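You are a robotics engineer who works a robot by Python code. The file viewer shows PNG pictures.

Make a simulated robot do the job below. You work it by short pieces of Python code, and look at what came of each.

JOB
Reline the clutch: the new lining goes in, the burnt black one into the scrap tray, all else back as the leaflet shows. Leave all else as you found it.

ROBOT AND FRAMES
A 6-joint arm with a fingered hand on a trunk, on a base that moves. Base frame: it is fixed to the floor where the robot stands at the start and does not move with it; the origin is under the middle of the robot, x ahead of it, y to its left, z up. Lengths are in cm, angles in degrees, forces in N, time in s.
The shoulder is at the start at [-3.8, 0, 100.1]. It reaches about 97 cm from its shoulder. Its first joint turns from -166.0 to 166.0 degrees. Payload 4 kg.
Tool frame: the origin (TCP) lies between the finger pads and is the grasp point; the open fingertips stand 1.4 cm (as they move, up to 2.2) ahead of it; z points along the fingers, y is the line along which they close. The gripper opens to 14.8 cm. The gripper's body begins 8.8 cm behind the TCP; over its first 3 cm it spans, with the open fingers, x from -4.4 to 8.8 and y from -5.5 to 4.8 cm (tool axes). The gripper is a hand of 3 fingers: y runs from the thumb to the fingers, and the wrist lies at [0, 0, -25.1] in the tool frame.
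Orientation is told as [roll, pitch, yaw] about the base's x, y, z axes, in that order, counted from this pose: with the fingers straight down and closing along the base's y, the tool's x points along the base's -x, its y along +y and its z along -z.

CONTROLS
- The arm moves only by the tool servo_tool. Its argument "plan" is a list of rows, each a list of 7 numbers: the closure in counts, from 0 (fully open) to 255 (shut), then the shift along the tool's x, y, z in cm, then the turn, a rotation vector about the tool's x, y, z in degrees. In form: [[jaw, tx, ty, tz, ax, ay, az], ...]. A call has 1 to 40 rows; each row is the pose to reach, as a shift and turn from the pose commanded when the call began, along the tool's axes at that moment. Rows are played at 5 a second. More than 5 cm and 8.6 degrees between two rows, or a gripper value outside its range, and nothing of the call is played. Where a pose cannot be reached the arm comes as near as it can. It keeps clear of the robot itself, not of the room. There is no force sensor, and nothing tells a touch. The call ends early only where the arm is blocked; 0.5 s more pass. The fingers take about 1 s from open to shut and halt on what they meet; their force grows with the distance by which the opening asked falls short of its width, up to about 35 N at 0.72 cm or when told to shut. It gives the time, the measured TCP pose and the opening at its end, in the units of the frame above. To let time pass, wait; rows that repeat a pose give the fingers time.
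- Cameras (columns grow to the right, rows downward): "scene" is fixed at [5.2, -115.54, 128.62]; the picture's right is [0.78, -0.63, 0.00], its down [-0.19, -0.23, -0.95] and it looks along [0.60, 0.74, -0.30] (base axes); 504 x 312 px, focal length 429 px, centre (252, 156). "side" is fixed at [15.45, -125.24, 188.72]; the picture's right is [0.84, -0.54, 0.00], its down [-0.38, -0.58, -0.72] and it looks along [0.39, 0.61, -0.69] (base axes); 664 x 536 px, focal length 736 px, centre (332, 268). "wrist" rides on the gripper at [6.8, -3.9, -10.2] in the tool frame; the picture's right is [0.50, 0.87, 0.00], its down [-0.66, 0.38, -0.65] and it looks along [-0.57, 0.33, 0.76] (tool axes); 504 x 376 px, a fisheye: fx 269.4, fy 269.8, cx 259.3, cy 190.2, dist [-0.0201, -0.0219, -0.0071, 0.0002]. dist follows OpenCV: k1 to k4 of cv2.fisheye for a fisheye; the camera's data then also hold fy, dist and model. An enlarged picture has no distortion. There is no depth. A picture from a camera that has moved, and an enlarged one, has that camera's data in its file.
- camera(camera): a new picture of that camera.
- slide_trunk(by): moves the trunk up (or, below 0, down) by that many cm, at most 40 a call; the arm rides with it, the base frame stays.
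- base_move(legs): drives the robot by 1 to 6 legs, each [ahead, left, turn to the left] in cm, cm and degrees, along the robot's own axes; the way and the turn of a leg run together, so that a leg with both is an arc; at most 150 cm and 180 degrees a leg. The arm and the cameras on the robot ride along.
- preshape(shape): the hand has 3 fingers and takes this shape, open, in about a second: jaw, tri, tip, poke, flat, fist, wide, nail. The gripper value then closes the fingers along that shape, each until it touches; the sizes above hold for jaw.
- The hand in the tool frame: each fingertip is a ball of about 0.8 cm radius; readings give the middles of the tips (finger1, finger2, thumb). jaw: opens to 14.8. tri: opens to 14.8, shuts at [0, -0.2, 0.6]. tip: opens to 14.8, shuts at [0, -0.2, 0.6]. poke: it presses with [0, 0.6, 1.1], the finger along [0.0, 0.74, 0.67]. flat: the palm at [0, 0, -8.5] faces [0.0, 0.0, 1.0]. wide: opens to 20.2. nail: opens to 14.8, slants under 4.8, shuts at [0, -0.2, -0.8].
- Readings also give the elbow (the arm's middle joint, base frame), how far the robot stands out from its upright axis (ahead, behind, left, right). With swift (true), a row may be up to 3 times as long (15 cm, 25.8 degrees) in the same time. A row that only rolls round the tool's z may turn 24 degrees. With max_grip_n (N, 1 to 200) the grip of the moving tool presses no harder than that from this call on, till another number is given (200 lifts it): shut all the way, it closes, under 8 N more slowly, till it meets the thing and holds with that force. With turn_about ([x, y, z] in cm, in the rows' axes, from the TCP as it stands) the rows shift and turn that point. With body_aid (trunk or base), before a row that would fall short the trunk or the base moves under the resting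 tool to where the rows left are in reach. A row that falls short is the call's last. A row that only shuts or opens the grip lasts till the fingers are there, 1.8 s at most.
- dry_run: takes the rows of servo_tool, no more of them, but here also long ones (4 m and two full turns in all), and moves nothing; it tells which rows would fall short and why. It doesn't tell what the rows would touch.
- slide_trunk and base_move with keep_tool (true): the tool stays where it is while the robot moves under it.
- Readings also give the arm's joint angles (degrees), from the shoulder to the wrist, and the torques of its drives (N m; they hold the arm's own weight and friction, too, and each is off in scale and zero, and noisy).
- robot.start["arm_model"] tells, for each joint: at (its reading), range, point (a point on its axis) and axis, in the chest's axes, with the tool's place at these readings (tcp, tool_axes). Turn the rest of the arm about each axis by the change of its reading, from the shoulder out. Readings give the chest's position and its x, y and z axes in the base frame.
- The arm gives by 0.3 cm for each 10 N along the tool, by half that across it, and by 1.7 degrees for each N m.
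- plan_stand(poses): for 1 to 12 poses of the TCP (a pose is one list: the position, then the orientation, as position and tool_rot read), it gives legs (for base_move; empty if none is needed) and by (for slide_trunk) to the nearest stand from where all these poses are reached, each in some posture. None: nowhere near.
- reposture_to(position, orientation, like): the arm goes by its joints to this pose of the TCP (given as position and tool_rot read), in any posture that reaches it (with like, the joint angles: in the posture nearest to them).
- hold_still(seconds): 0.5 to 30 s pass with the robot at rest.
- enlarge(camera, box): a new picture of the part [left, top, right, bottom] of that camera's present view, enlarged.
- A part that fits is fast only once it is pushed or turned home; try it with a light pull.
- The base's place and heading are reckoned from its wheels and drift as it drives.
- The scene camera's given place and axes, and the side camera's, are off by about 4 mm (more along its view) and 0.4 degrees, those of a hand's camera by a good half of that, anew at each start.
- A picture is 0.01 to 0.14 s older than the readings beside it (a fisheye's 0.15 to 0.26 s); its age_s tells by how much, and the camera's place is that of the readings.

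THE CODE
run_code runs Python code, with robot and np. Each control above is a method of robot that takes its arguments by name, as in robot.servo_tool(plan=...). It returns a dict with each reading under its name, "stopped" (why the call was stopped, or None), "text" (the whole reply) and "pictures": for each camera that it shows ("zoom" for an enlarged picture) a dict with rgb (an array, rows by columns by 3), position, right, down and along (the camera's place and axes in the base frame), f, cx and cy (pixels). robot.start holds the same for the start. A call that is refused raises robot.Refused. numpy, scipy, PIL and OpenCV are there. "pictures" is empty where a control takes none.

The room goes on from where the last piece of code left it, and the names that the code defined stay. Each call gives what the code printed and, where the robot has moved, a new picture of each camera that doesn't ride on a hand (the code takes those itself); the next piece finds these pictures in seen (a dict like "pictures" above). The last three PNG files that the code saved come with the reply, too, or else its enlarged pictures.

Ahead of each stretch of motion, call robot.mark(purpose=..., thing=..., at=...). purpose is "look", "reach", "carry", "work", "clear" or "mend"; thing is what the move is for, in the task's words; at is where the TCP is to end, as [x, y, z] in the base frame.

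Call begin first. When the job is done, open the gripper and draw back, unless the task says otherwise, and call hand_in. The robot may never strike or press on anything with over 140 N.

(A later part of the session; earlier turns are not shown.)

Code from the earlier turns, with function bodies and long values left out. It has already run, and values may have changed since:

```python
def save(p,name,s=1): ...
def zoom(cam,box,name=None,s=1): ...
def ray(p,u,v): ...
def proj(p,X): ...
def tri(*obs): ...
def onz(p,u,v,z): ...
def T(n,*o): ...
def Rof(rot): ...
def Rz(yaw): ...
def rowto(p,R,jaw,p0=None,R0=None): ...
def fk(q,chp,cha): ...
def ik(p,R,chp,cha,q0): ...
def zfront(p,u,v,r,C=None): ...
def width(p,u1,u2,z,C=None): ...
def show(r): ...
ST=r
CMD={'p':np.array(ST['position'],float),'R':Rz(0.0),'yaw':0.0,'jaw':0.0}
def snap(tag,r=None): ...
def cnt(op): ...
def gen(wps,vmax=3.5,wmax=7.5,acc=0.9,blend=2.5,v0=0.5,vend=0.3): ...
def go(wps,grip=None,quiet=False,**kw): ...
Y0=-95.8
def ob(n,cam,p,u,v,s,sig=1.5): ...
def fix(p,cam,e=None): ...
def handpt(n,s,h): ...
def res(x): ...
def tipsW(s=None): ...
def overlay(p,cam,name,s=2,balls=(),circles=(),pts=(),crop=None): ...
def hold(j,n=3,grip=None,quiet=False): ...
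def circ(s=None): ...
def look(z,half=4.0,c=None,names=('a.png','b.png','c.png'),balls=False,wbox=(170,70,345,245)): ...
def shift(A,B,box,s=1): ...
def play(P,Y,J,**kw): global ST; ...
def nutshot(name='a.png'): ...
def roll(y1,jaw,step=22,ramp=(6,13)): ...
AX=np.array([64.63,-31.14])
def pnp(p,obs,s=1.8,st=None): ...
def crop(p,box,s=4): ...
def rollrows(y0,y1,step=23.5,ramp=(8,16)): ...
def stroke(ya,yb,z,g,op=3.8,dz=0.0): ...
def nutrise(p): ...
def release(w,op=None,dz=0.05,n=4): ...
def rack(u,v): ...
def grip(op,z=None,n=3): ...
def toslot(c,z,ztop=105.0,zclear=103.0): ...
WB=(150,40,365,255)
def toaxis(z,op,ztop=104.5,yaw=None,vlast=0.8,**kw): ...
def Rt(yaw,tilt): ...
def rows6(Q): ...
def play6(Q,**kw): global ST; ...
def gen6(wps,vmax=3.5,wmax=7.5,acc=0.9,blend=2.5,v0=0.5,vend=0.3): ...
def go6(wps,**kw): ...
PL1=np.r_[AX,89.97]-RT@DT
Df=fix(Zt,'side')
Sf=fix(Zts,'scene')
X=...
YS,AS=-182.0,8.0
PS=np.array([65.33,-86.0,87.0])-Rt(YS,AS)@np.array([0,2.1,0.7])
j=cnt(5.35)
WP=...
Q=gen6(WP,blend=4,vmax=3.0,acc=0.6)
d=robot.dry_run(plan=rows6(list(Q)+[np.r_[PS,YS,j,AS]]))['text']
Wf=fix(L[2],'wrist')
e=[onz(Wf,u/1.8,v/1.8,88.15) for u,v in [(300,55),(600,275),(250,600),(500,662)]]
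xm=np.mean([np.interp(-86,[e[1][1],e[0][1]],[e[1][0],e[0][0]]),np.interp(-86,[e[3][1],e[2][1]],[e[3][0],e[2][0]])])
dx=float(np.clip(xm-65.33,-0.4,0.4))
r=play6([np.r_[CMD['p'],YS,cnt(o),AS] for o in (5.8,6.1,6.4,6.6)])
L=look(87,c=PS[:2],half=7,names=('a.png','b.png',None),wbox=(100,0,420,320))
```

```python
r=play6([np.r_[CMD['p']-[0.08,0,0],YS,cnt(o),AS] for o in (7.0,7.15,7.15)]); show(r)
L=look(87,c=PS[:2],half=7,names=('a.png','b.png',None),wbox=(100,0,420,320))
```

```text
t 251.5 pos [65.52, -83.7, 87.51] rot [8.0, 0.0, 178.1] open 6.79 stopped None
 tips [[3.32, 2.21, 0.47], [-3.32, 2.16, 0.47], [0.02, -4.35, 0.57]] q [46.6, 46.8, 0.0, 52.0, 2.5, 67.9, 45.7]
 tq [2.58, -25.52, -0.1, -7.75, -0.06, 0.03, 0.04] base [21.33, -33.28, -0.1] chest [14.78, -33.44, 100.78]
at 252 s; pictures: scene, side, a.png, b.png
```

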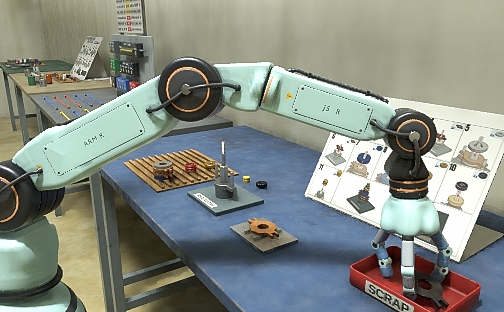

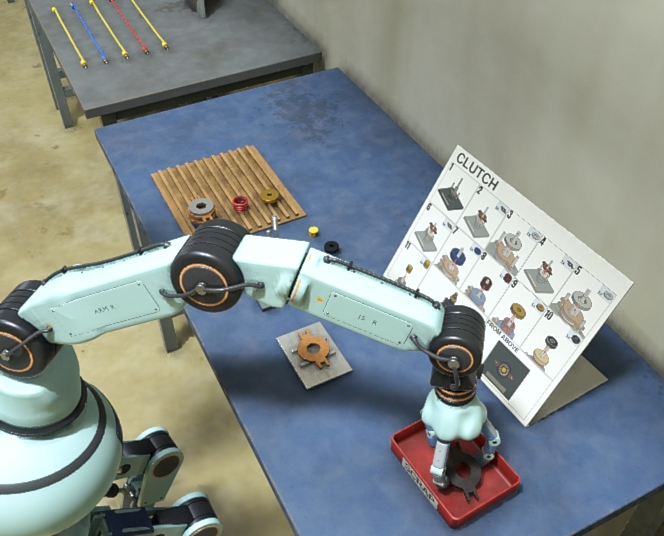

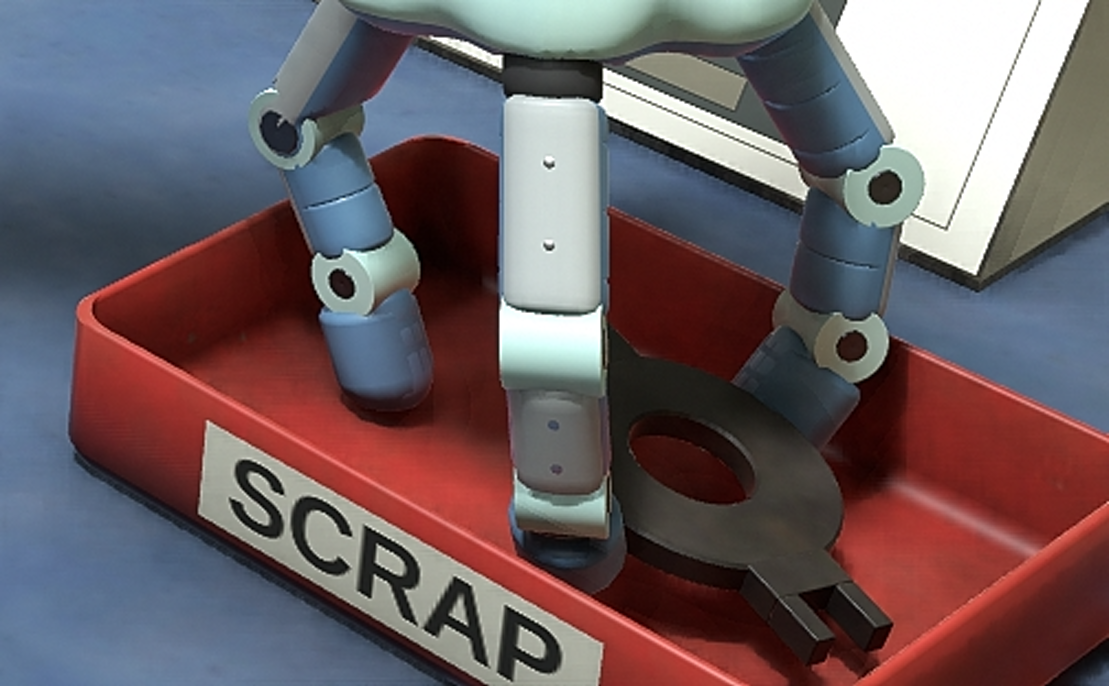

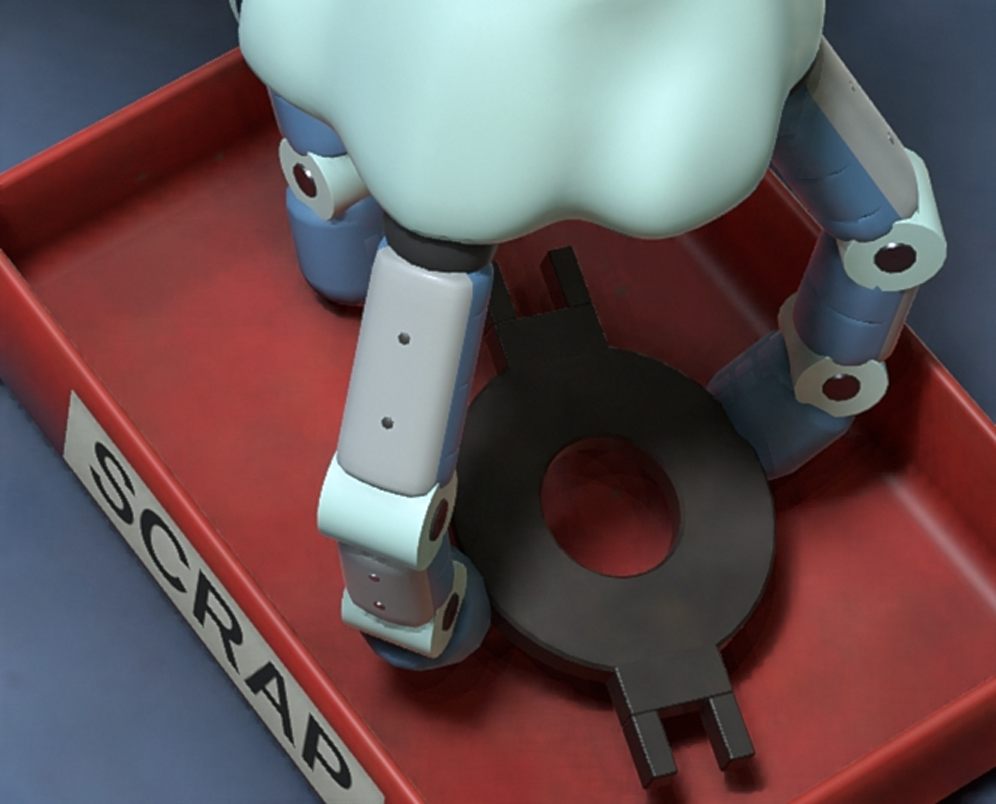

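```python
Sf2,Df2=fix(L[0],'scene'),fix(L[1],'side')
print('far cap',tri((Sf2,851/2.2,344/2.2),(Df2,841/1.5,387/1.5)))
print('far back corner',tri((Sf2,858/2.2,398/2.2),(Df2,850/1.5,424/1.5)))
print('ear',tri((Sf2,815/2.2,665/2.2),(Df2,650/1.5,788/1.5)))
print('far rim inner',onz(Df2,905/1.5,328/1.5,88.15),'near rim inner',onz(Df2,330/1.5,668/1.5,88.15),'near outer',onz(Df2,320/1.5,690/1.5,88.15))
print(tipsW())
save(zoom('wrist',[290,60,470,240]),'a.png',2)
save(zoom('wrist',[170,200,350,376]),'b.png',2)
save(zoom('side',[420,420,510,500]),'c.png',1.8)
```

```text
far cap (array([ 69.63 , -87.576,  88.944]), [0.0, 0.0])
far back corner (array([ 69.995, -87.706,  87.602]), [0.0, 0.0])
ear (array([ 63.264, -90.582,  86.053]), [0.04, 0.04])
far rim inner [ 71.801 -86.997  88.15 ] near rim inner [ 59.199 -86.648  88.15 ] near outer [ 58.803 -86.875  88.15 ]
[[ 68.763 -86.063  87.352]
 [ 62.129 -85.793  87.345]
 [ 65.68  -79.475  86.34 ]]
at 252 s; pictures: a.png, b.png, c.png
```

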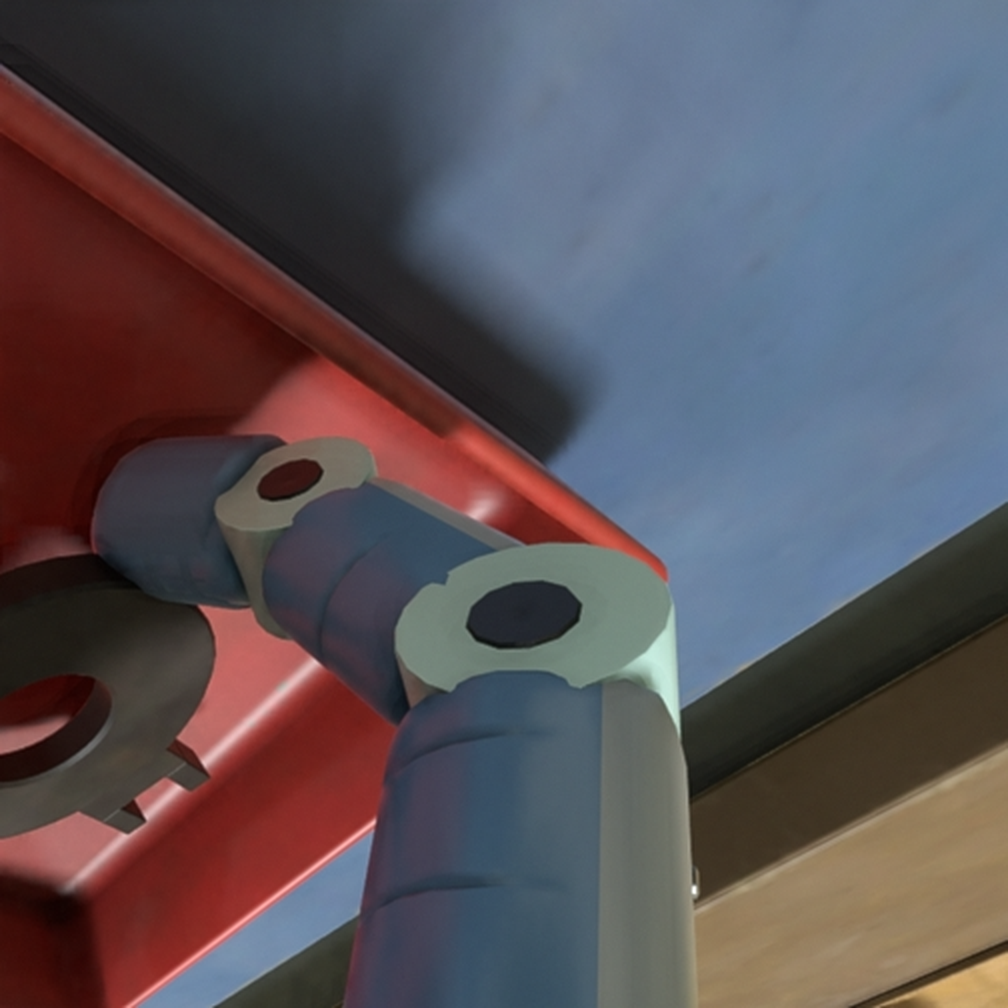

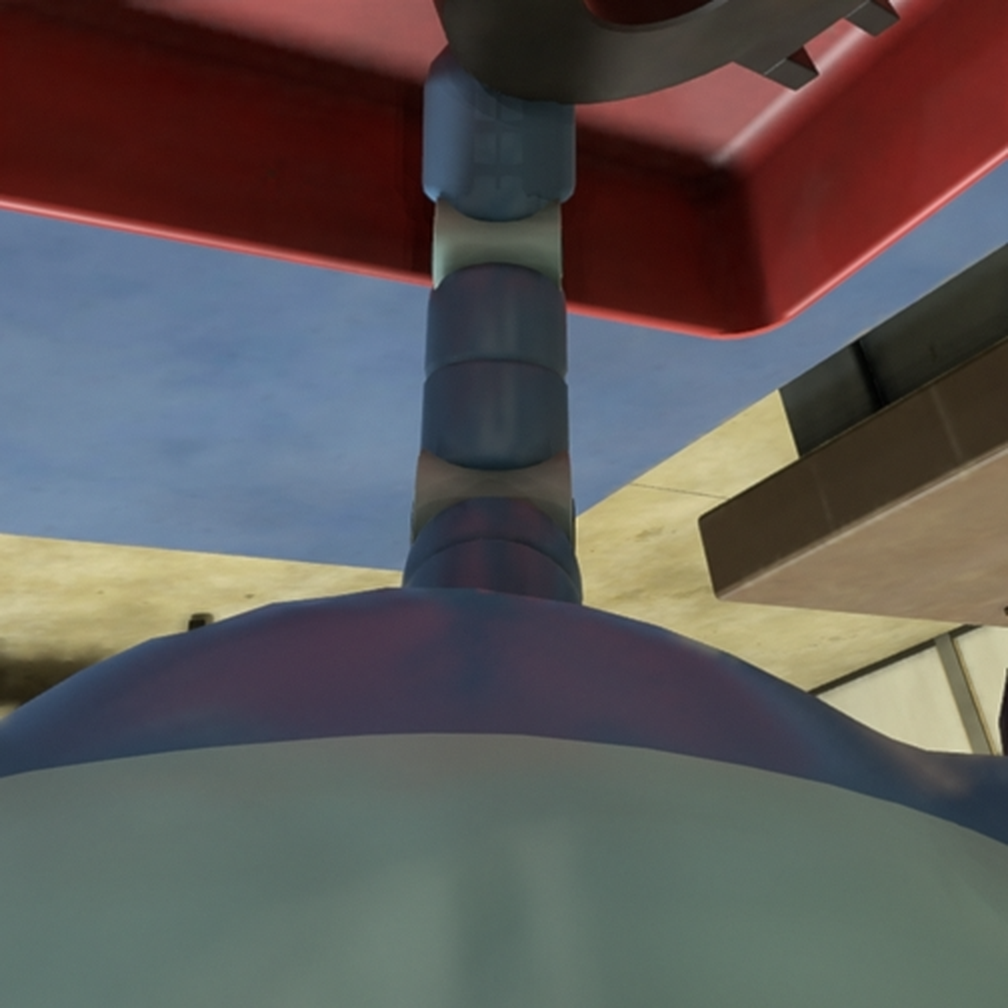

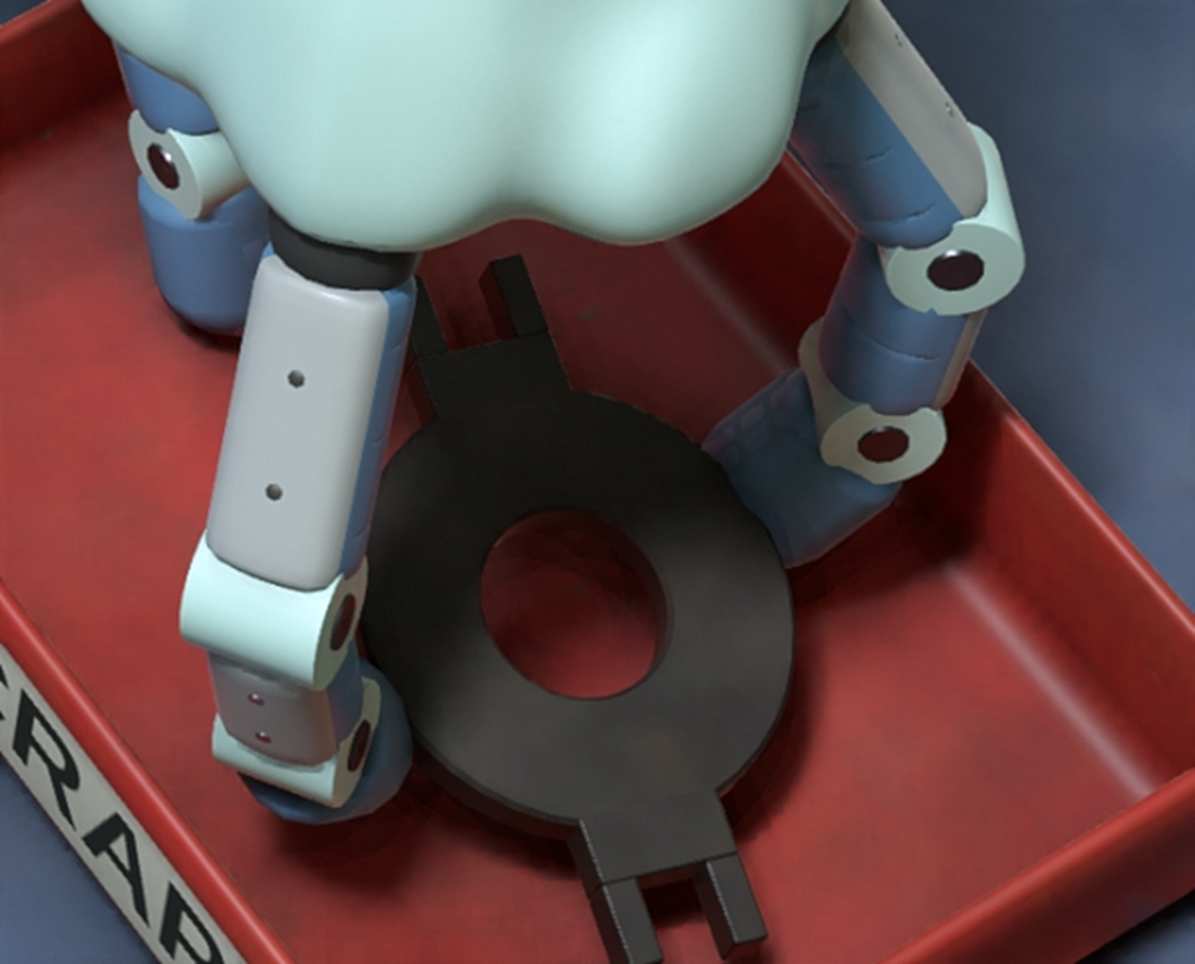

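```python
r=play6([np.r_[CMD['p']+[0,0,-0.1],YS,cnt(o),AS] for o in (7.9,7.9,7.9)]); show(r)
L=look(87,c=PS[:2],half=7,names=('a.png','b.png',None),wbox=(100,0,420,320))
```

```text
t 252.6 pos [65.5, -83.7, 87.46] rot [7.9, 0.0, 178.1] open 7.41 stopped None
 tips [[3.55, 2.45, 0.49], [-3.56, 2.35, 0.56], [0.01, -4.6, 0.54]] q [46.6, 46.9, 0.0, 51.8, 2.7, 68.0, 45.6]
 tq [2.04, -23.59, 0.11, -6.56, 0.09, 0.2, -0.03] base [21.33, -33.28, -0.1] chest [14.77, -33.44, 100.78]
at 253 s; pictures: scene, side, a.png, b.png
```

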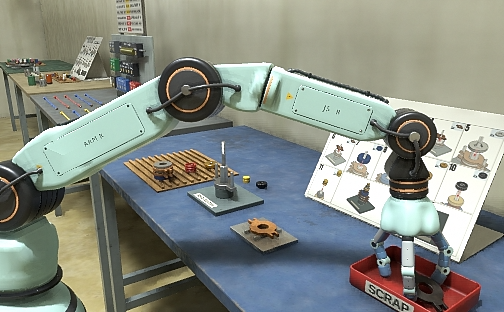

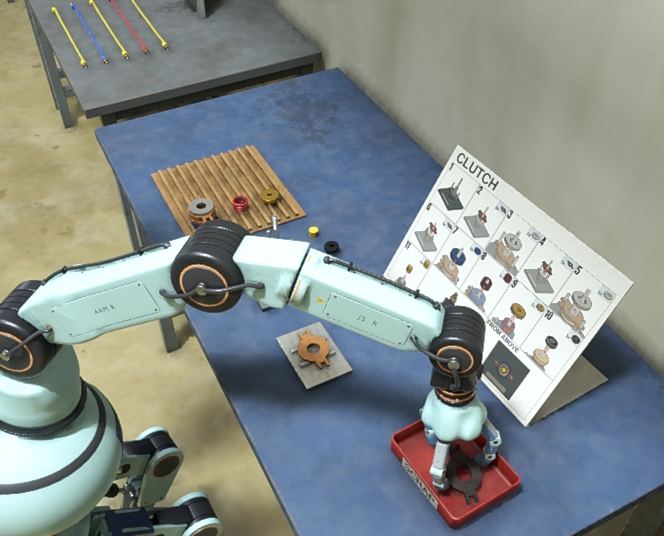

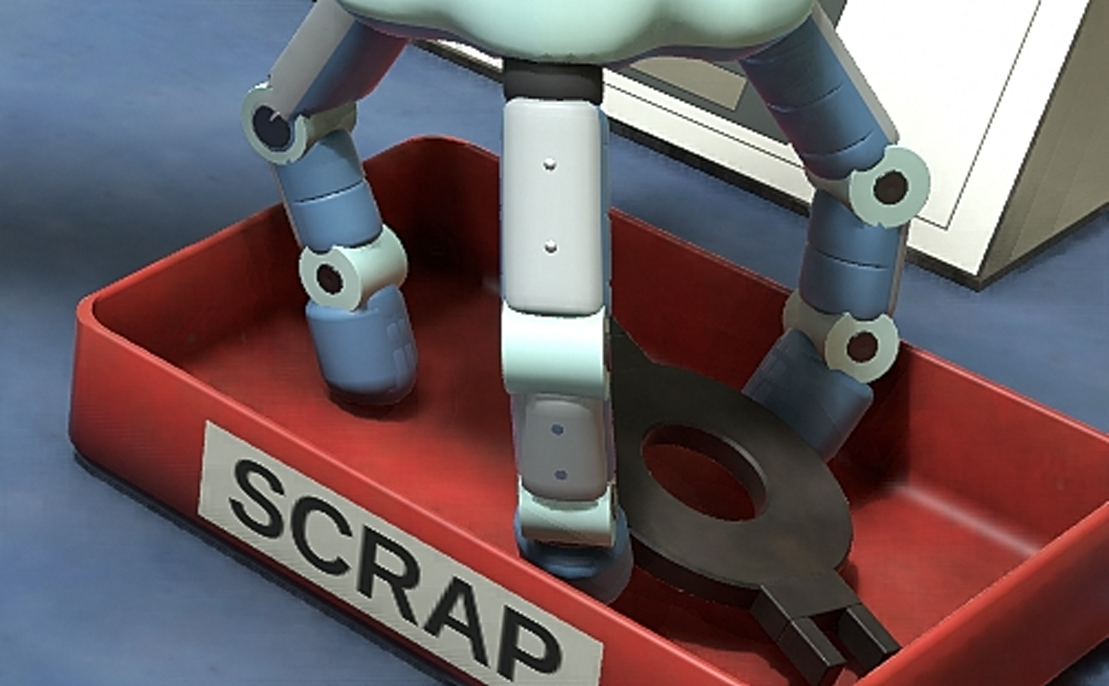

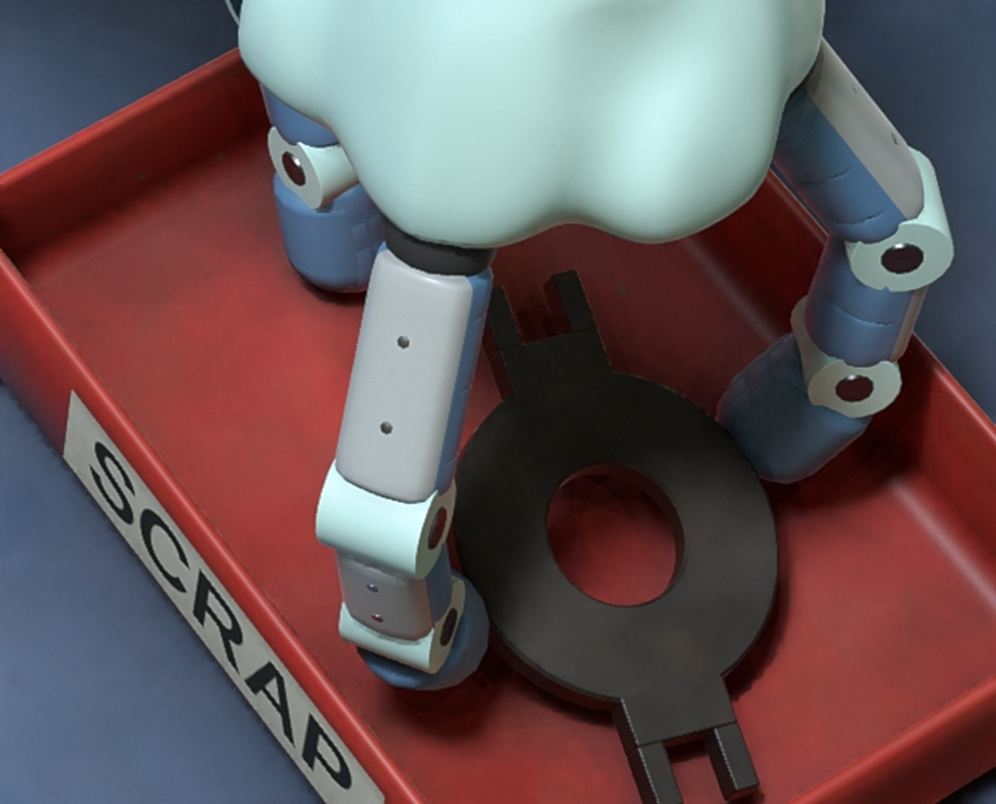

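```python
r=play6([np.r_[CMD['p']+[0,0,0.2],YS,cnt(o),AS] for o in (8.6,8.6,8.6,8.6)]); show(r)
L=look(87,c=PS[:2],half=7,names=('a.png','b.png',None),wbox=(100,0,420,320))
```

```text
t 254.1 pos [65.48, -83.68, 87.54] rot [7.9, 0.0, 178.1] open 8.77 stopped None
 tips [[4.43, 2.5, 0.59], [-4.47, 2.51, 0.58], [-0.01, -5.29, 0.62]] q [46.6, 46.8, 0.0, 51.9, 2.7, 68.1, 45.6]
 tq [2.24, -24.9, -0.25, -6.7, -0.11, -0.21, 0.08] base [21.33, -33.28, -0.1] chest [14.77, -33.43, 100.78]
at 254 s; pictures: scene, side, a.png, b.png
```

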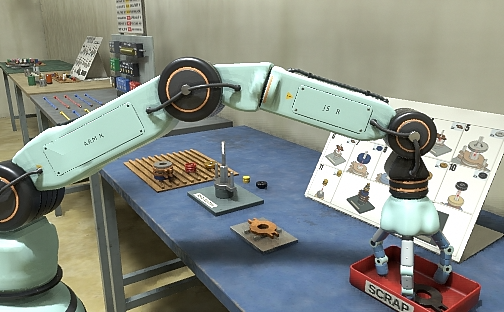

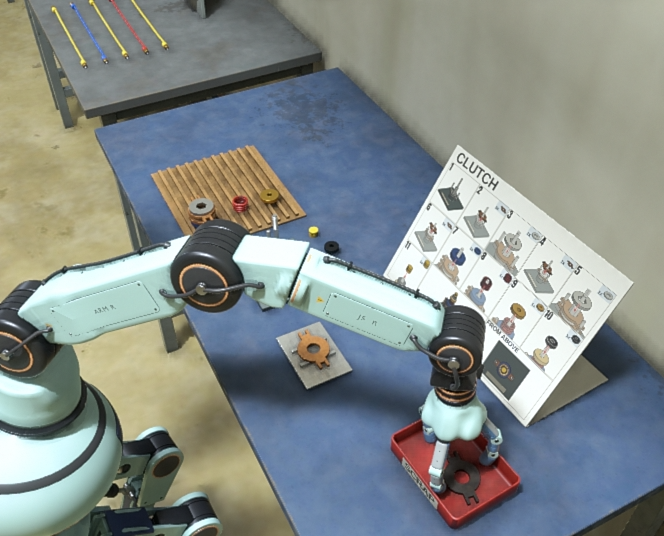

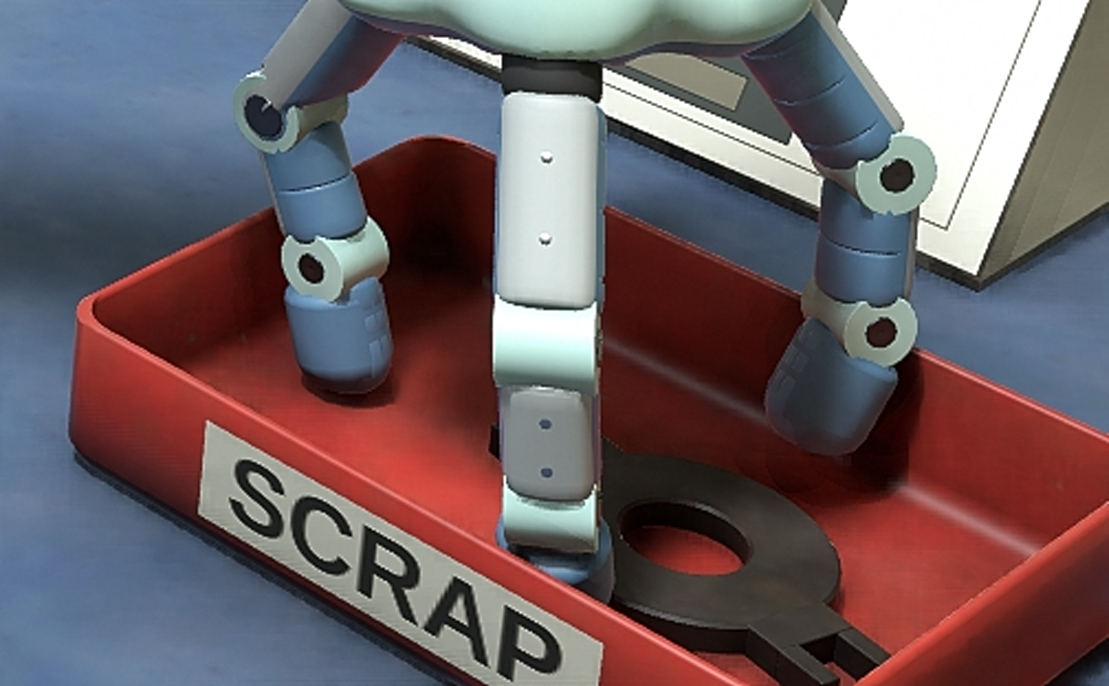

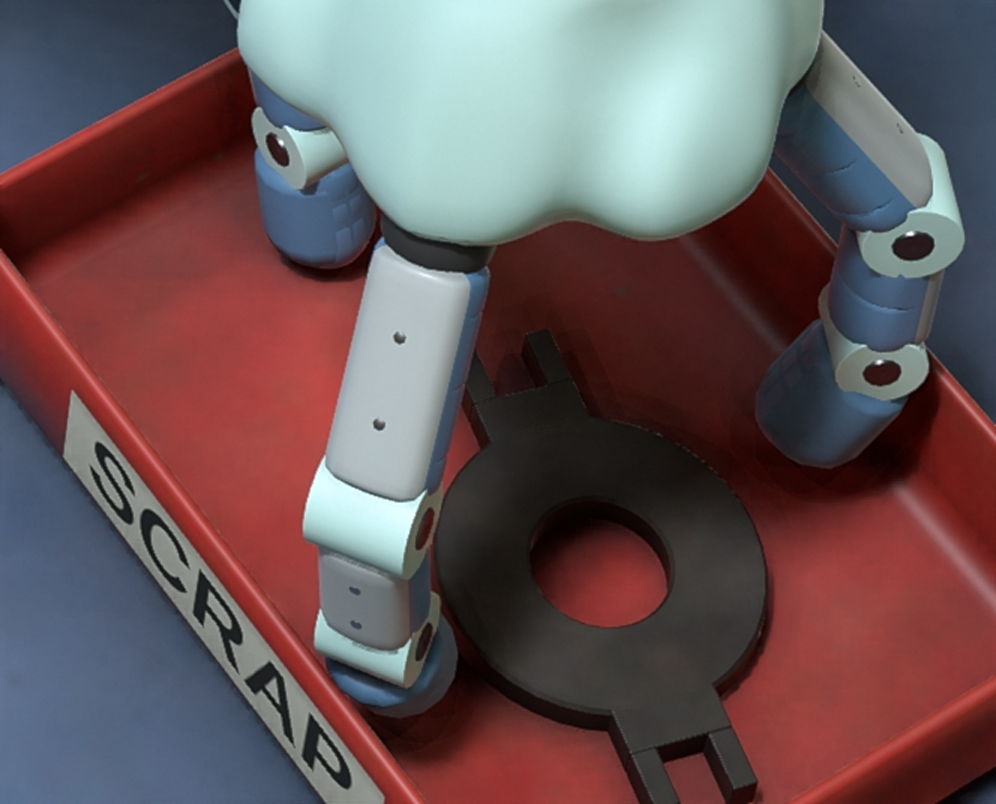

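```python
NEW=np.array([59.33,-52.87])
robot.mark(purpose='reach',thing='new lining',at=[*NEW,87.5])
p=CMD['p']
r=go6([((*p[:2],91),None,None,None,1.5),((*p[:2],97),None,cnt(8),None),((*NEW,97),Y0+4,cnt(7.3),0),((*NEW,89.5),Y0,cnt(7.2),0),((*NEW,87.5),Y0,cnt(7.2),0,0.8)],blend=4)
L=look(87,c=NEW,half=3.5,names=('a.png',None,'c.png'),wbox=WB)
```

```text
rows 24 cmd [ 59.33 -52.87  87.5 ] -95.8 0.0 130.94594594594597
t 259.4 pos [59.37, -52.79, 87.41] rot [0.1, -0.1, -95.4] open 7.24 stopped None
 tips [[3.76, 2.22, 0.66], [-3.79, 2.2, 0.6], [-0.02, -4.34, 0.56]] q [27.0, 12.4, 0.0, 110.2, 6.9, 47.4, -25.7]
 tq [0.54, -16.2, -0.47, -5.85, 0.13, 0.05, 0.01] base [21.33, -33.28, -0.1] chest [14.78, -33.44, 100.78]
at 259 s; pictures: scene, side, a.png, c.png
```

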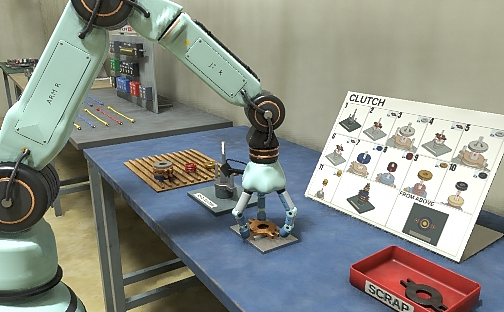

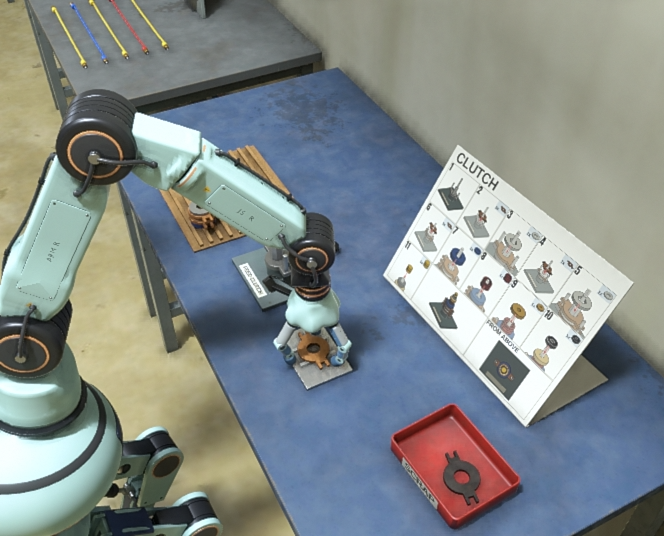

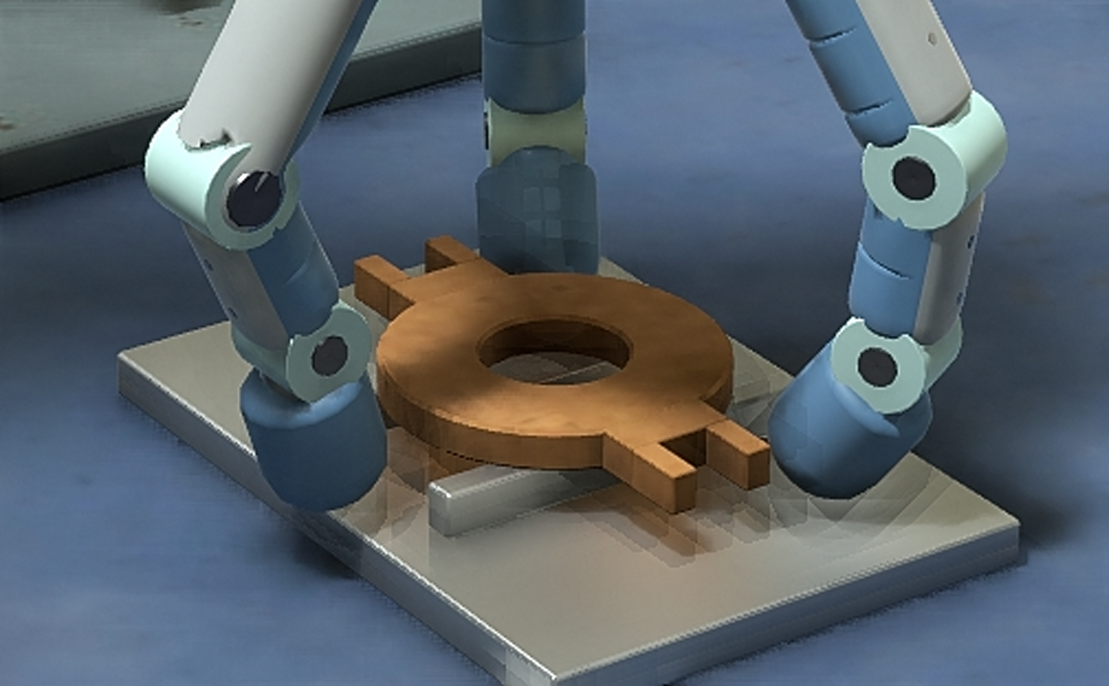

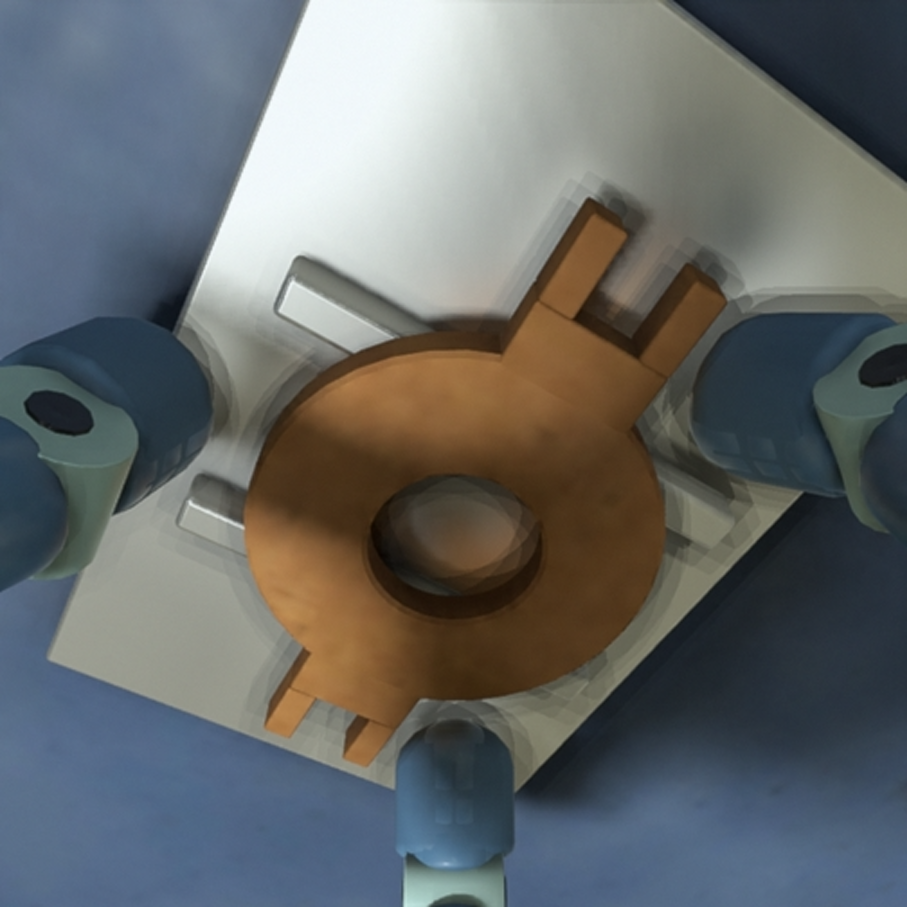

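```python
Sf,Wf=fix(L[0],'scene'),fix(L[2],'wrist')
X,e=tri((Sf,554/2.2,351/2.2),(Wf,456/1.8,546/1.8)); print(X,e,'rel to tcp',X-np.array(ST['position']))
d=X[:2]-np.array(ST['position'][:2]); 
NEW2=NEW+np.clip(d,-0.3,0.3)*0.8
robot.mark(purpose='carry',thing='new lining',at=[*AX,91.9])
z=CMD['p'][2]+(X[2]+0.5-ST['position'][2])
print(NEW2,z)
r=play([np.r_[NEW2,z]]*4,[Y0]*4,[cnt(o) for o in (6.3,5.6,5.2,5.2)]); show(r); print(circ())
r=go([((*NEW2,z+1.5),None,None,0.6)],v0=0.15)
L=look(88,c=NEW,half=3.5,names=('a.png',None,'c.png'),wbox=WB)
```

```text
[ 59.335 -52.613  86.798] [0.07, 0.07] rel to tcp [-0.035  0.177 -0.612]
[ 59.302 -52.728] 87.38840634522106
t 261.0 pos [59.28, -52.67, 87.5] rot [0.1, -0.1, -95.4] open 5.6 stopped None
 tips [[2.89, 1.71, 0.53], [-2.98, 1.71, 0.5], [0.03, -3.61, 0.63]] q [26.8, 12.4, 0.0, 110.4, 6.9, 47.2, -25.5]
 tq [0.79, -15.92, -0.6, -6.25, 0.0, 0.13, -0.03] base [21.33, -33.28, -0.1] chest [14.78, -33.44, 100.78]
(array([-0.05, -0.14]), np.float64(5.34), array([ 59.14, -52.7 ,  86.95]))
rows 3 cmd [ 59.302 -52.728  88.888] -95.8 165.40540540540542
t 262.0 pos [59.24, -52.51, 88.9] rot [0.1, -0.1, -95.4] open 5.6 stopped None
 tips [[2.89, 1.71, 0.53], [-2.98, 1.71, 0.5], [0.03, -3.61, 0.63]] q [26.9, 10.9, 0.0, 109.6, 6.7, 49.4, -25.2]
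 tq [0.86, -15.85, -0.03, -6.07, 0.12, 0.15, -0.01] base [21.32, -33.28, -0.1] chest [14.78, -33.44, 100.78]
at 262 s; pictures: scene, side, a.png, c.png
```

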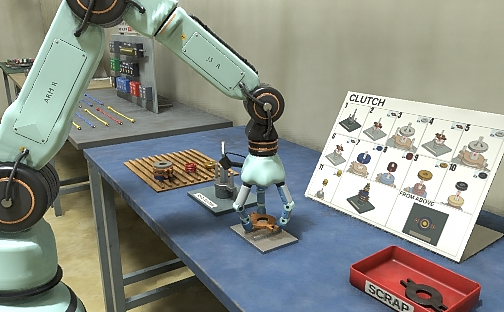

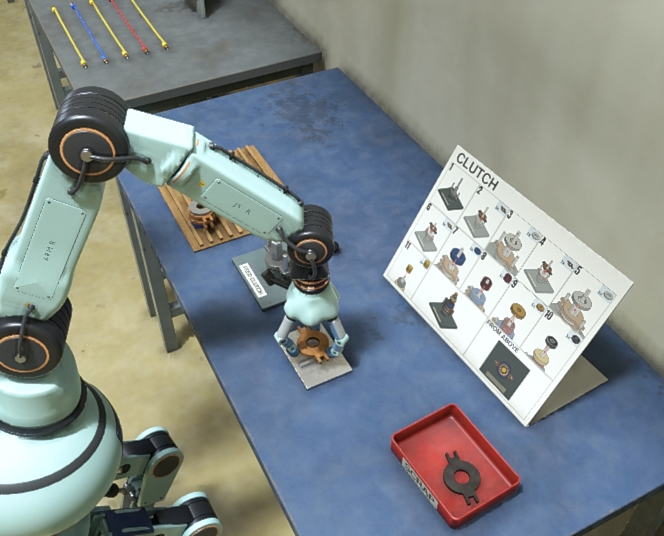

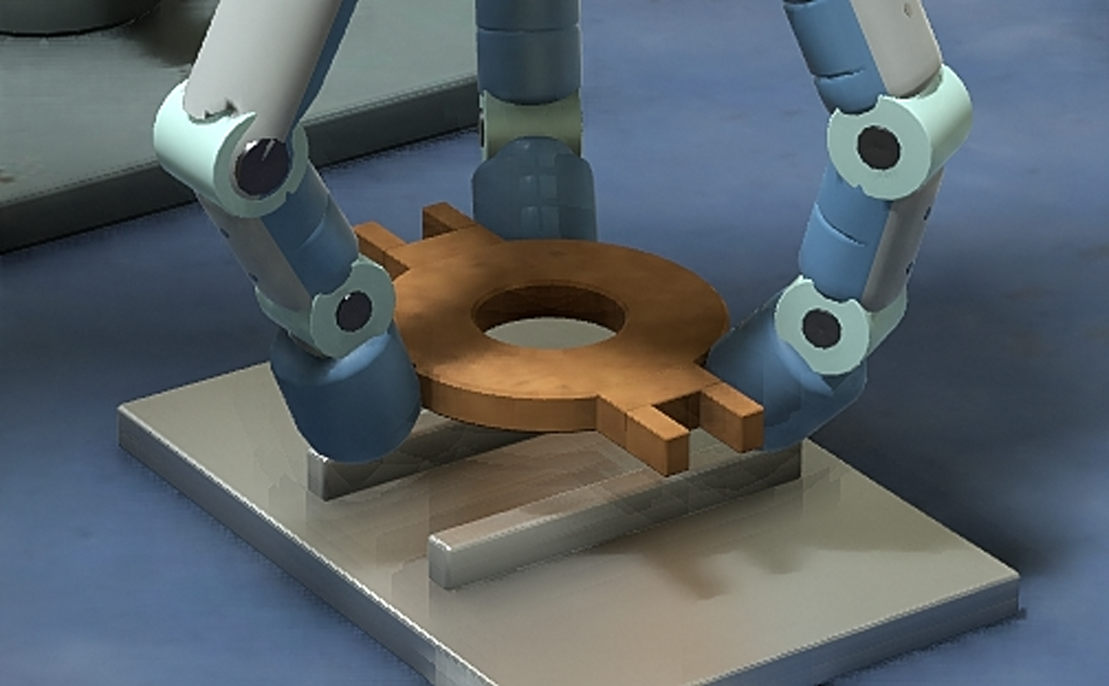

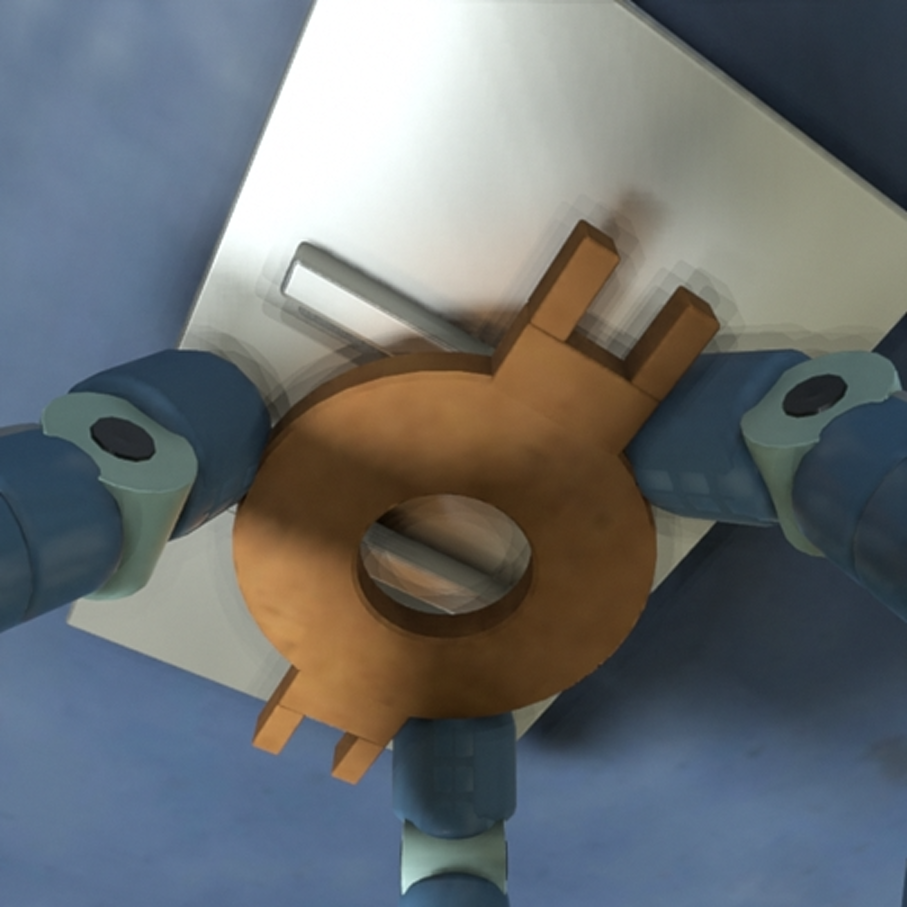

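```python
r=toaxis(95.6,None,ztop=105,vlast=0.7)
L=look(94,half=3.5,names=('a.png','b.png','c.png'),wbox=WB)
```

```text
rows 19 cmd [ 64.63 -31.14  95.6 ] -95.8 165.40540540540542
t 266.3 pos [64.72, -31.04, 95.56] rot [0.1, -0.1, -95.4] open 5.6 stopped None
 tips [[2.89, 1.71, 0.53], [-2.95, 1.67, 0.5], [0.03, -3.61, 0.63]] q [-3.2, 6.6, 0.0, 102.0, -0.8, 60.0, 9.1]
 tq [-0.48, -16.16, -0.56, -6.81, 0.07, 0.03, 0.05] base [21.33, -33.28, -0.1] chest [14.79, -33.44, 100.78]
at 266 s; pictures: scene, side, a.png, b.png, c.png
```

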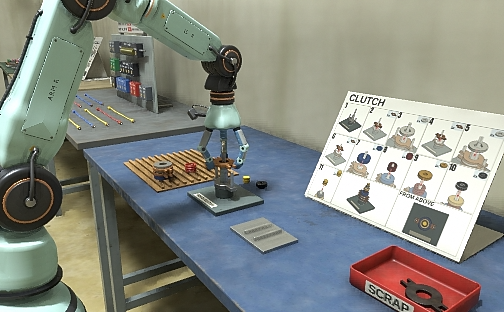

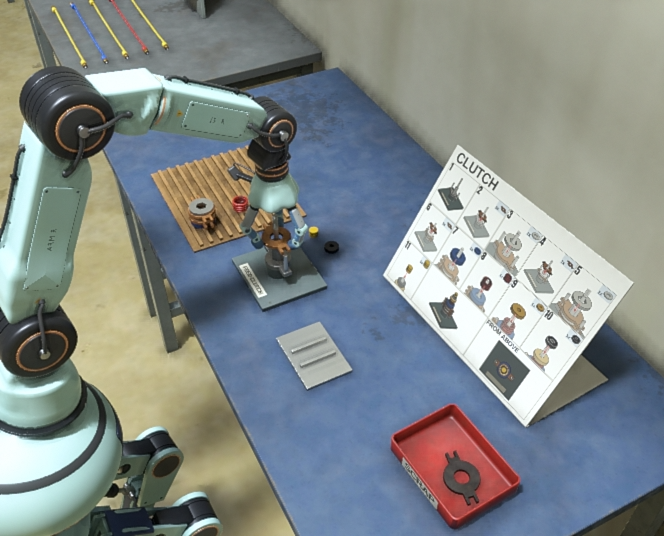

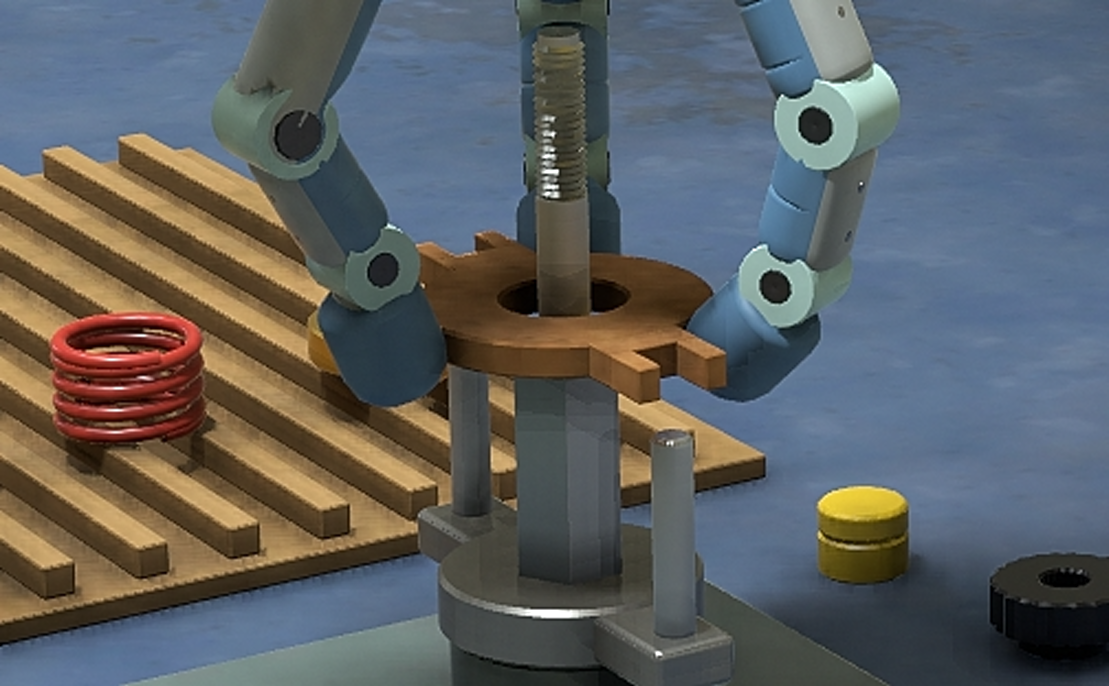

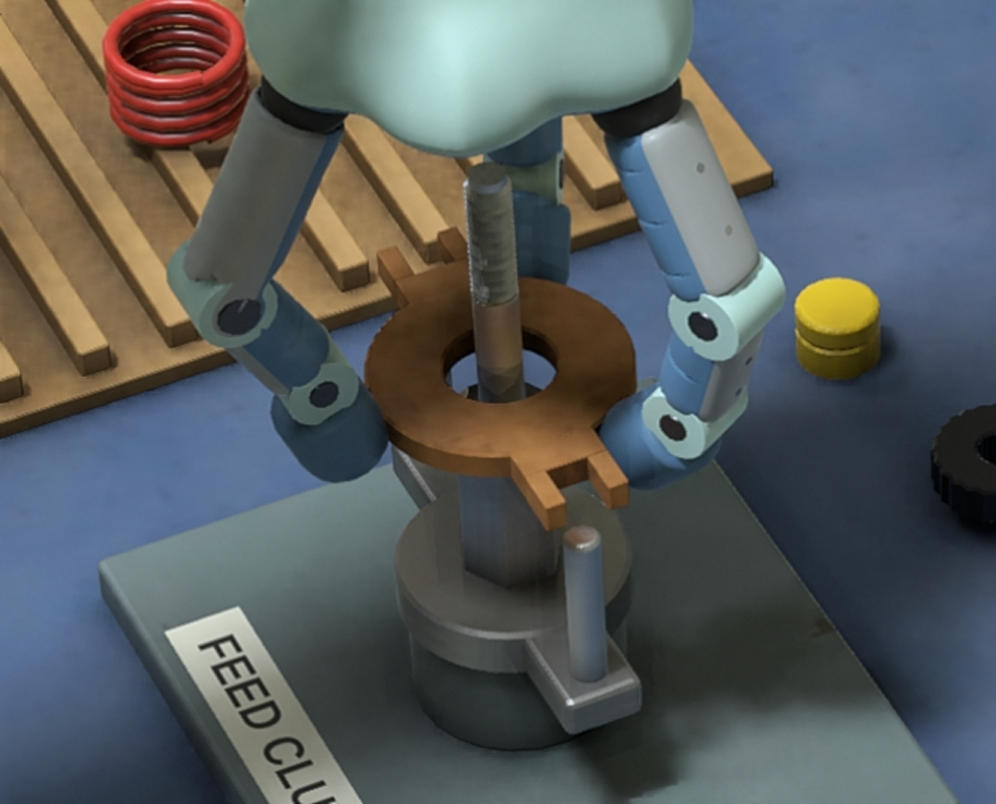

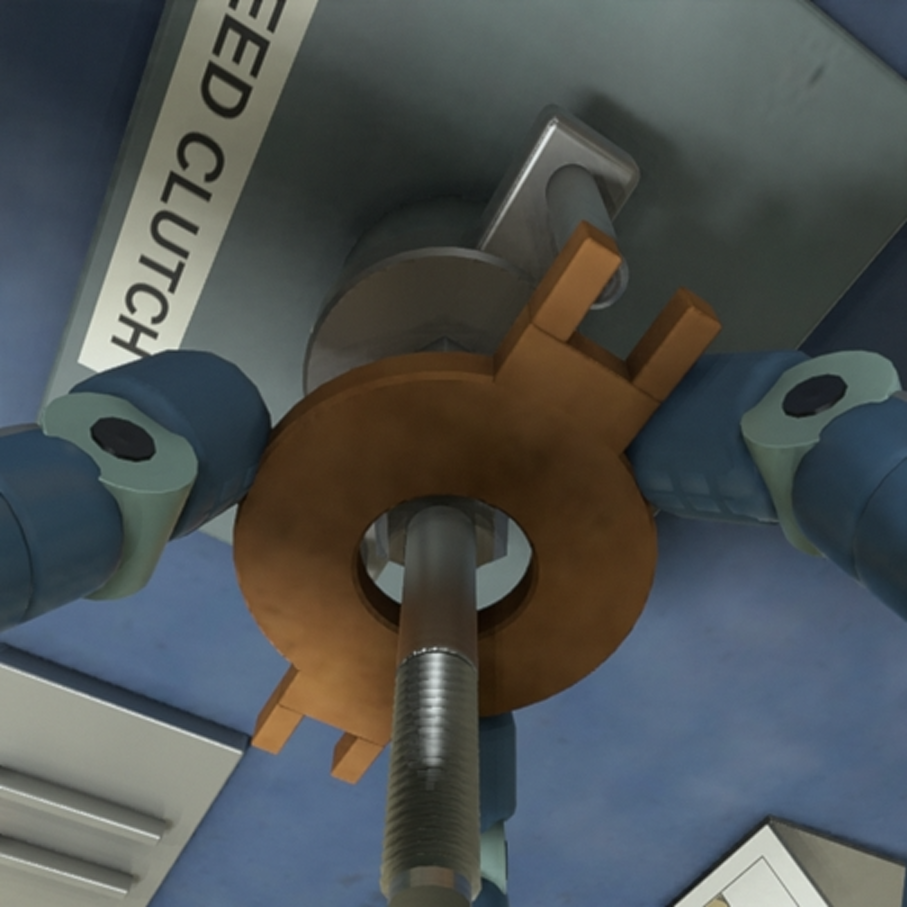

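```python
def cams(L): return fix(L[0],'scene'),fix(L[1],'side'),fix(L[2],'wrist')
Sf,Df,Wf=cams(L)
a_,e1=tri((Sf,641/2.2,372/2.2),(Df,546/1.5,513/1.5),(Wf,253/1.8,744/1.8)); b_,e2=tri((Sf,725/2.2,353/2.2),(Df,626/1.5,487/1.5),(Wf,355/1.8,784/1.8))
print(a_,e1,b_,e2); zt=0.5*(a_[2]+b_[2])
n1=onz(Wf,590/1.8,237/1.8,zt); n2=onz(Wf,720/1.8,327/1.8,zt); s1=onz(Wf,253/1.8,744/1.8,zt); s2=onz(Wf,355/1.8,784/1.8,zt)
N_=0.5*(n1+n2); S_=0.5*(s1+s2); print(N_,S_,0.5*(N_+S_),np.degrees(np.arctan2(*(N_-S_)[:2])),np.linalg.norm(n1-n2),np.linalg.norm(s1-s2))
```

```text
[ 63.131 -35.528  95.071] [0.02, 0.06, 0.05] [ 64.955 -35.729  95.096] [0.03, 0.09, 0.08]
[ 65.16  -26.436  95.083] [ 64.114 -35.653  95.083] [ 64.637 -31.044  95.083] 6.478665545198115 1.8645414731914471 1.878529795283245
at 266 s; pictures: none, as the robot has not moved
```

```python
a2=AX+[-0.08,-0.05]
r=go([((*a2,95.3),Y0+0.6,None,0.3),((*a2,94.0),Y0+0.6,None,0.4),((*a2,91.9),Y0+0.6,None,0.6)],v0=0.15,vend=0.15,blend=0.1)
L=look(92,half=3.5,names=('a.png',None,'c.png'),wbox=WB)
```

```text
rows 8 cmd [ 64.55 -31.19  91.9 ] -95.2 165.40540540540542
t 268.2 pos [64.67, -31.07, 91.86] rot [0.1, -0.2, -94.9] open 5.6 stopped None
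 tips [[2.89, 1.71, 0.53], [-2.95, 1.67, 0.5], [0.09, -3.57, 0.47]] q [-3.1, 8.9, 0.0, 105.3, -0.9, 54.4, 8.6]
 tq [-0.63, -16.13, -0.22, -6.09, 0.03, 0.16, 0.07] base [21.33, -33.28, -0.1] chest [14.79, -33.44, 100.78]
at 268 s; pictures: scene, side, a.png, c.png
```

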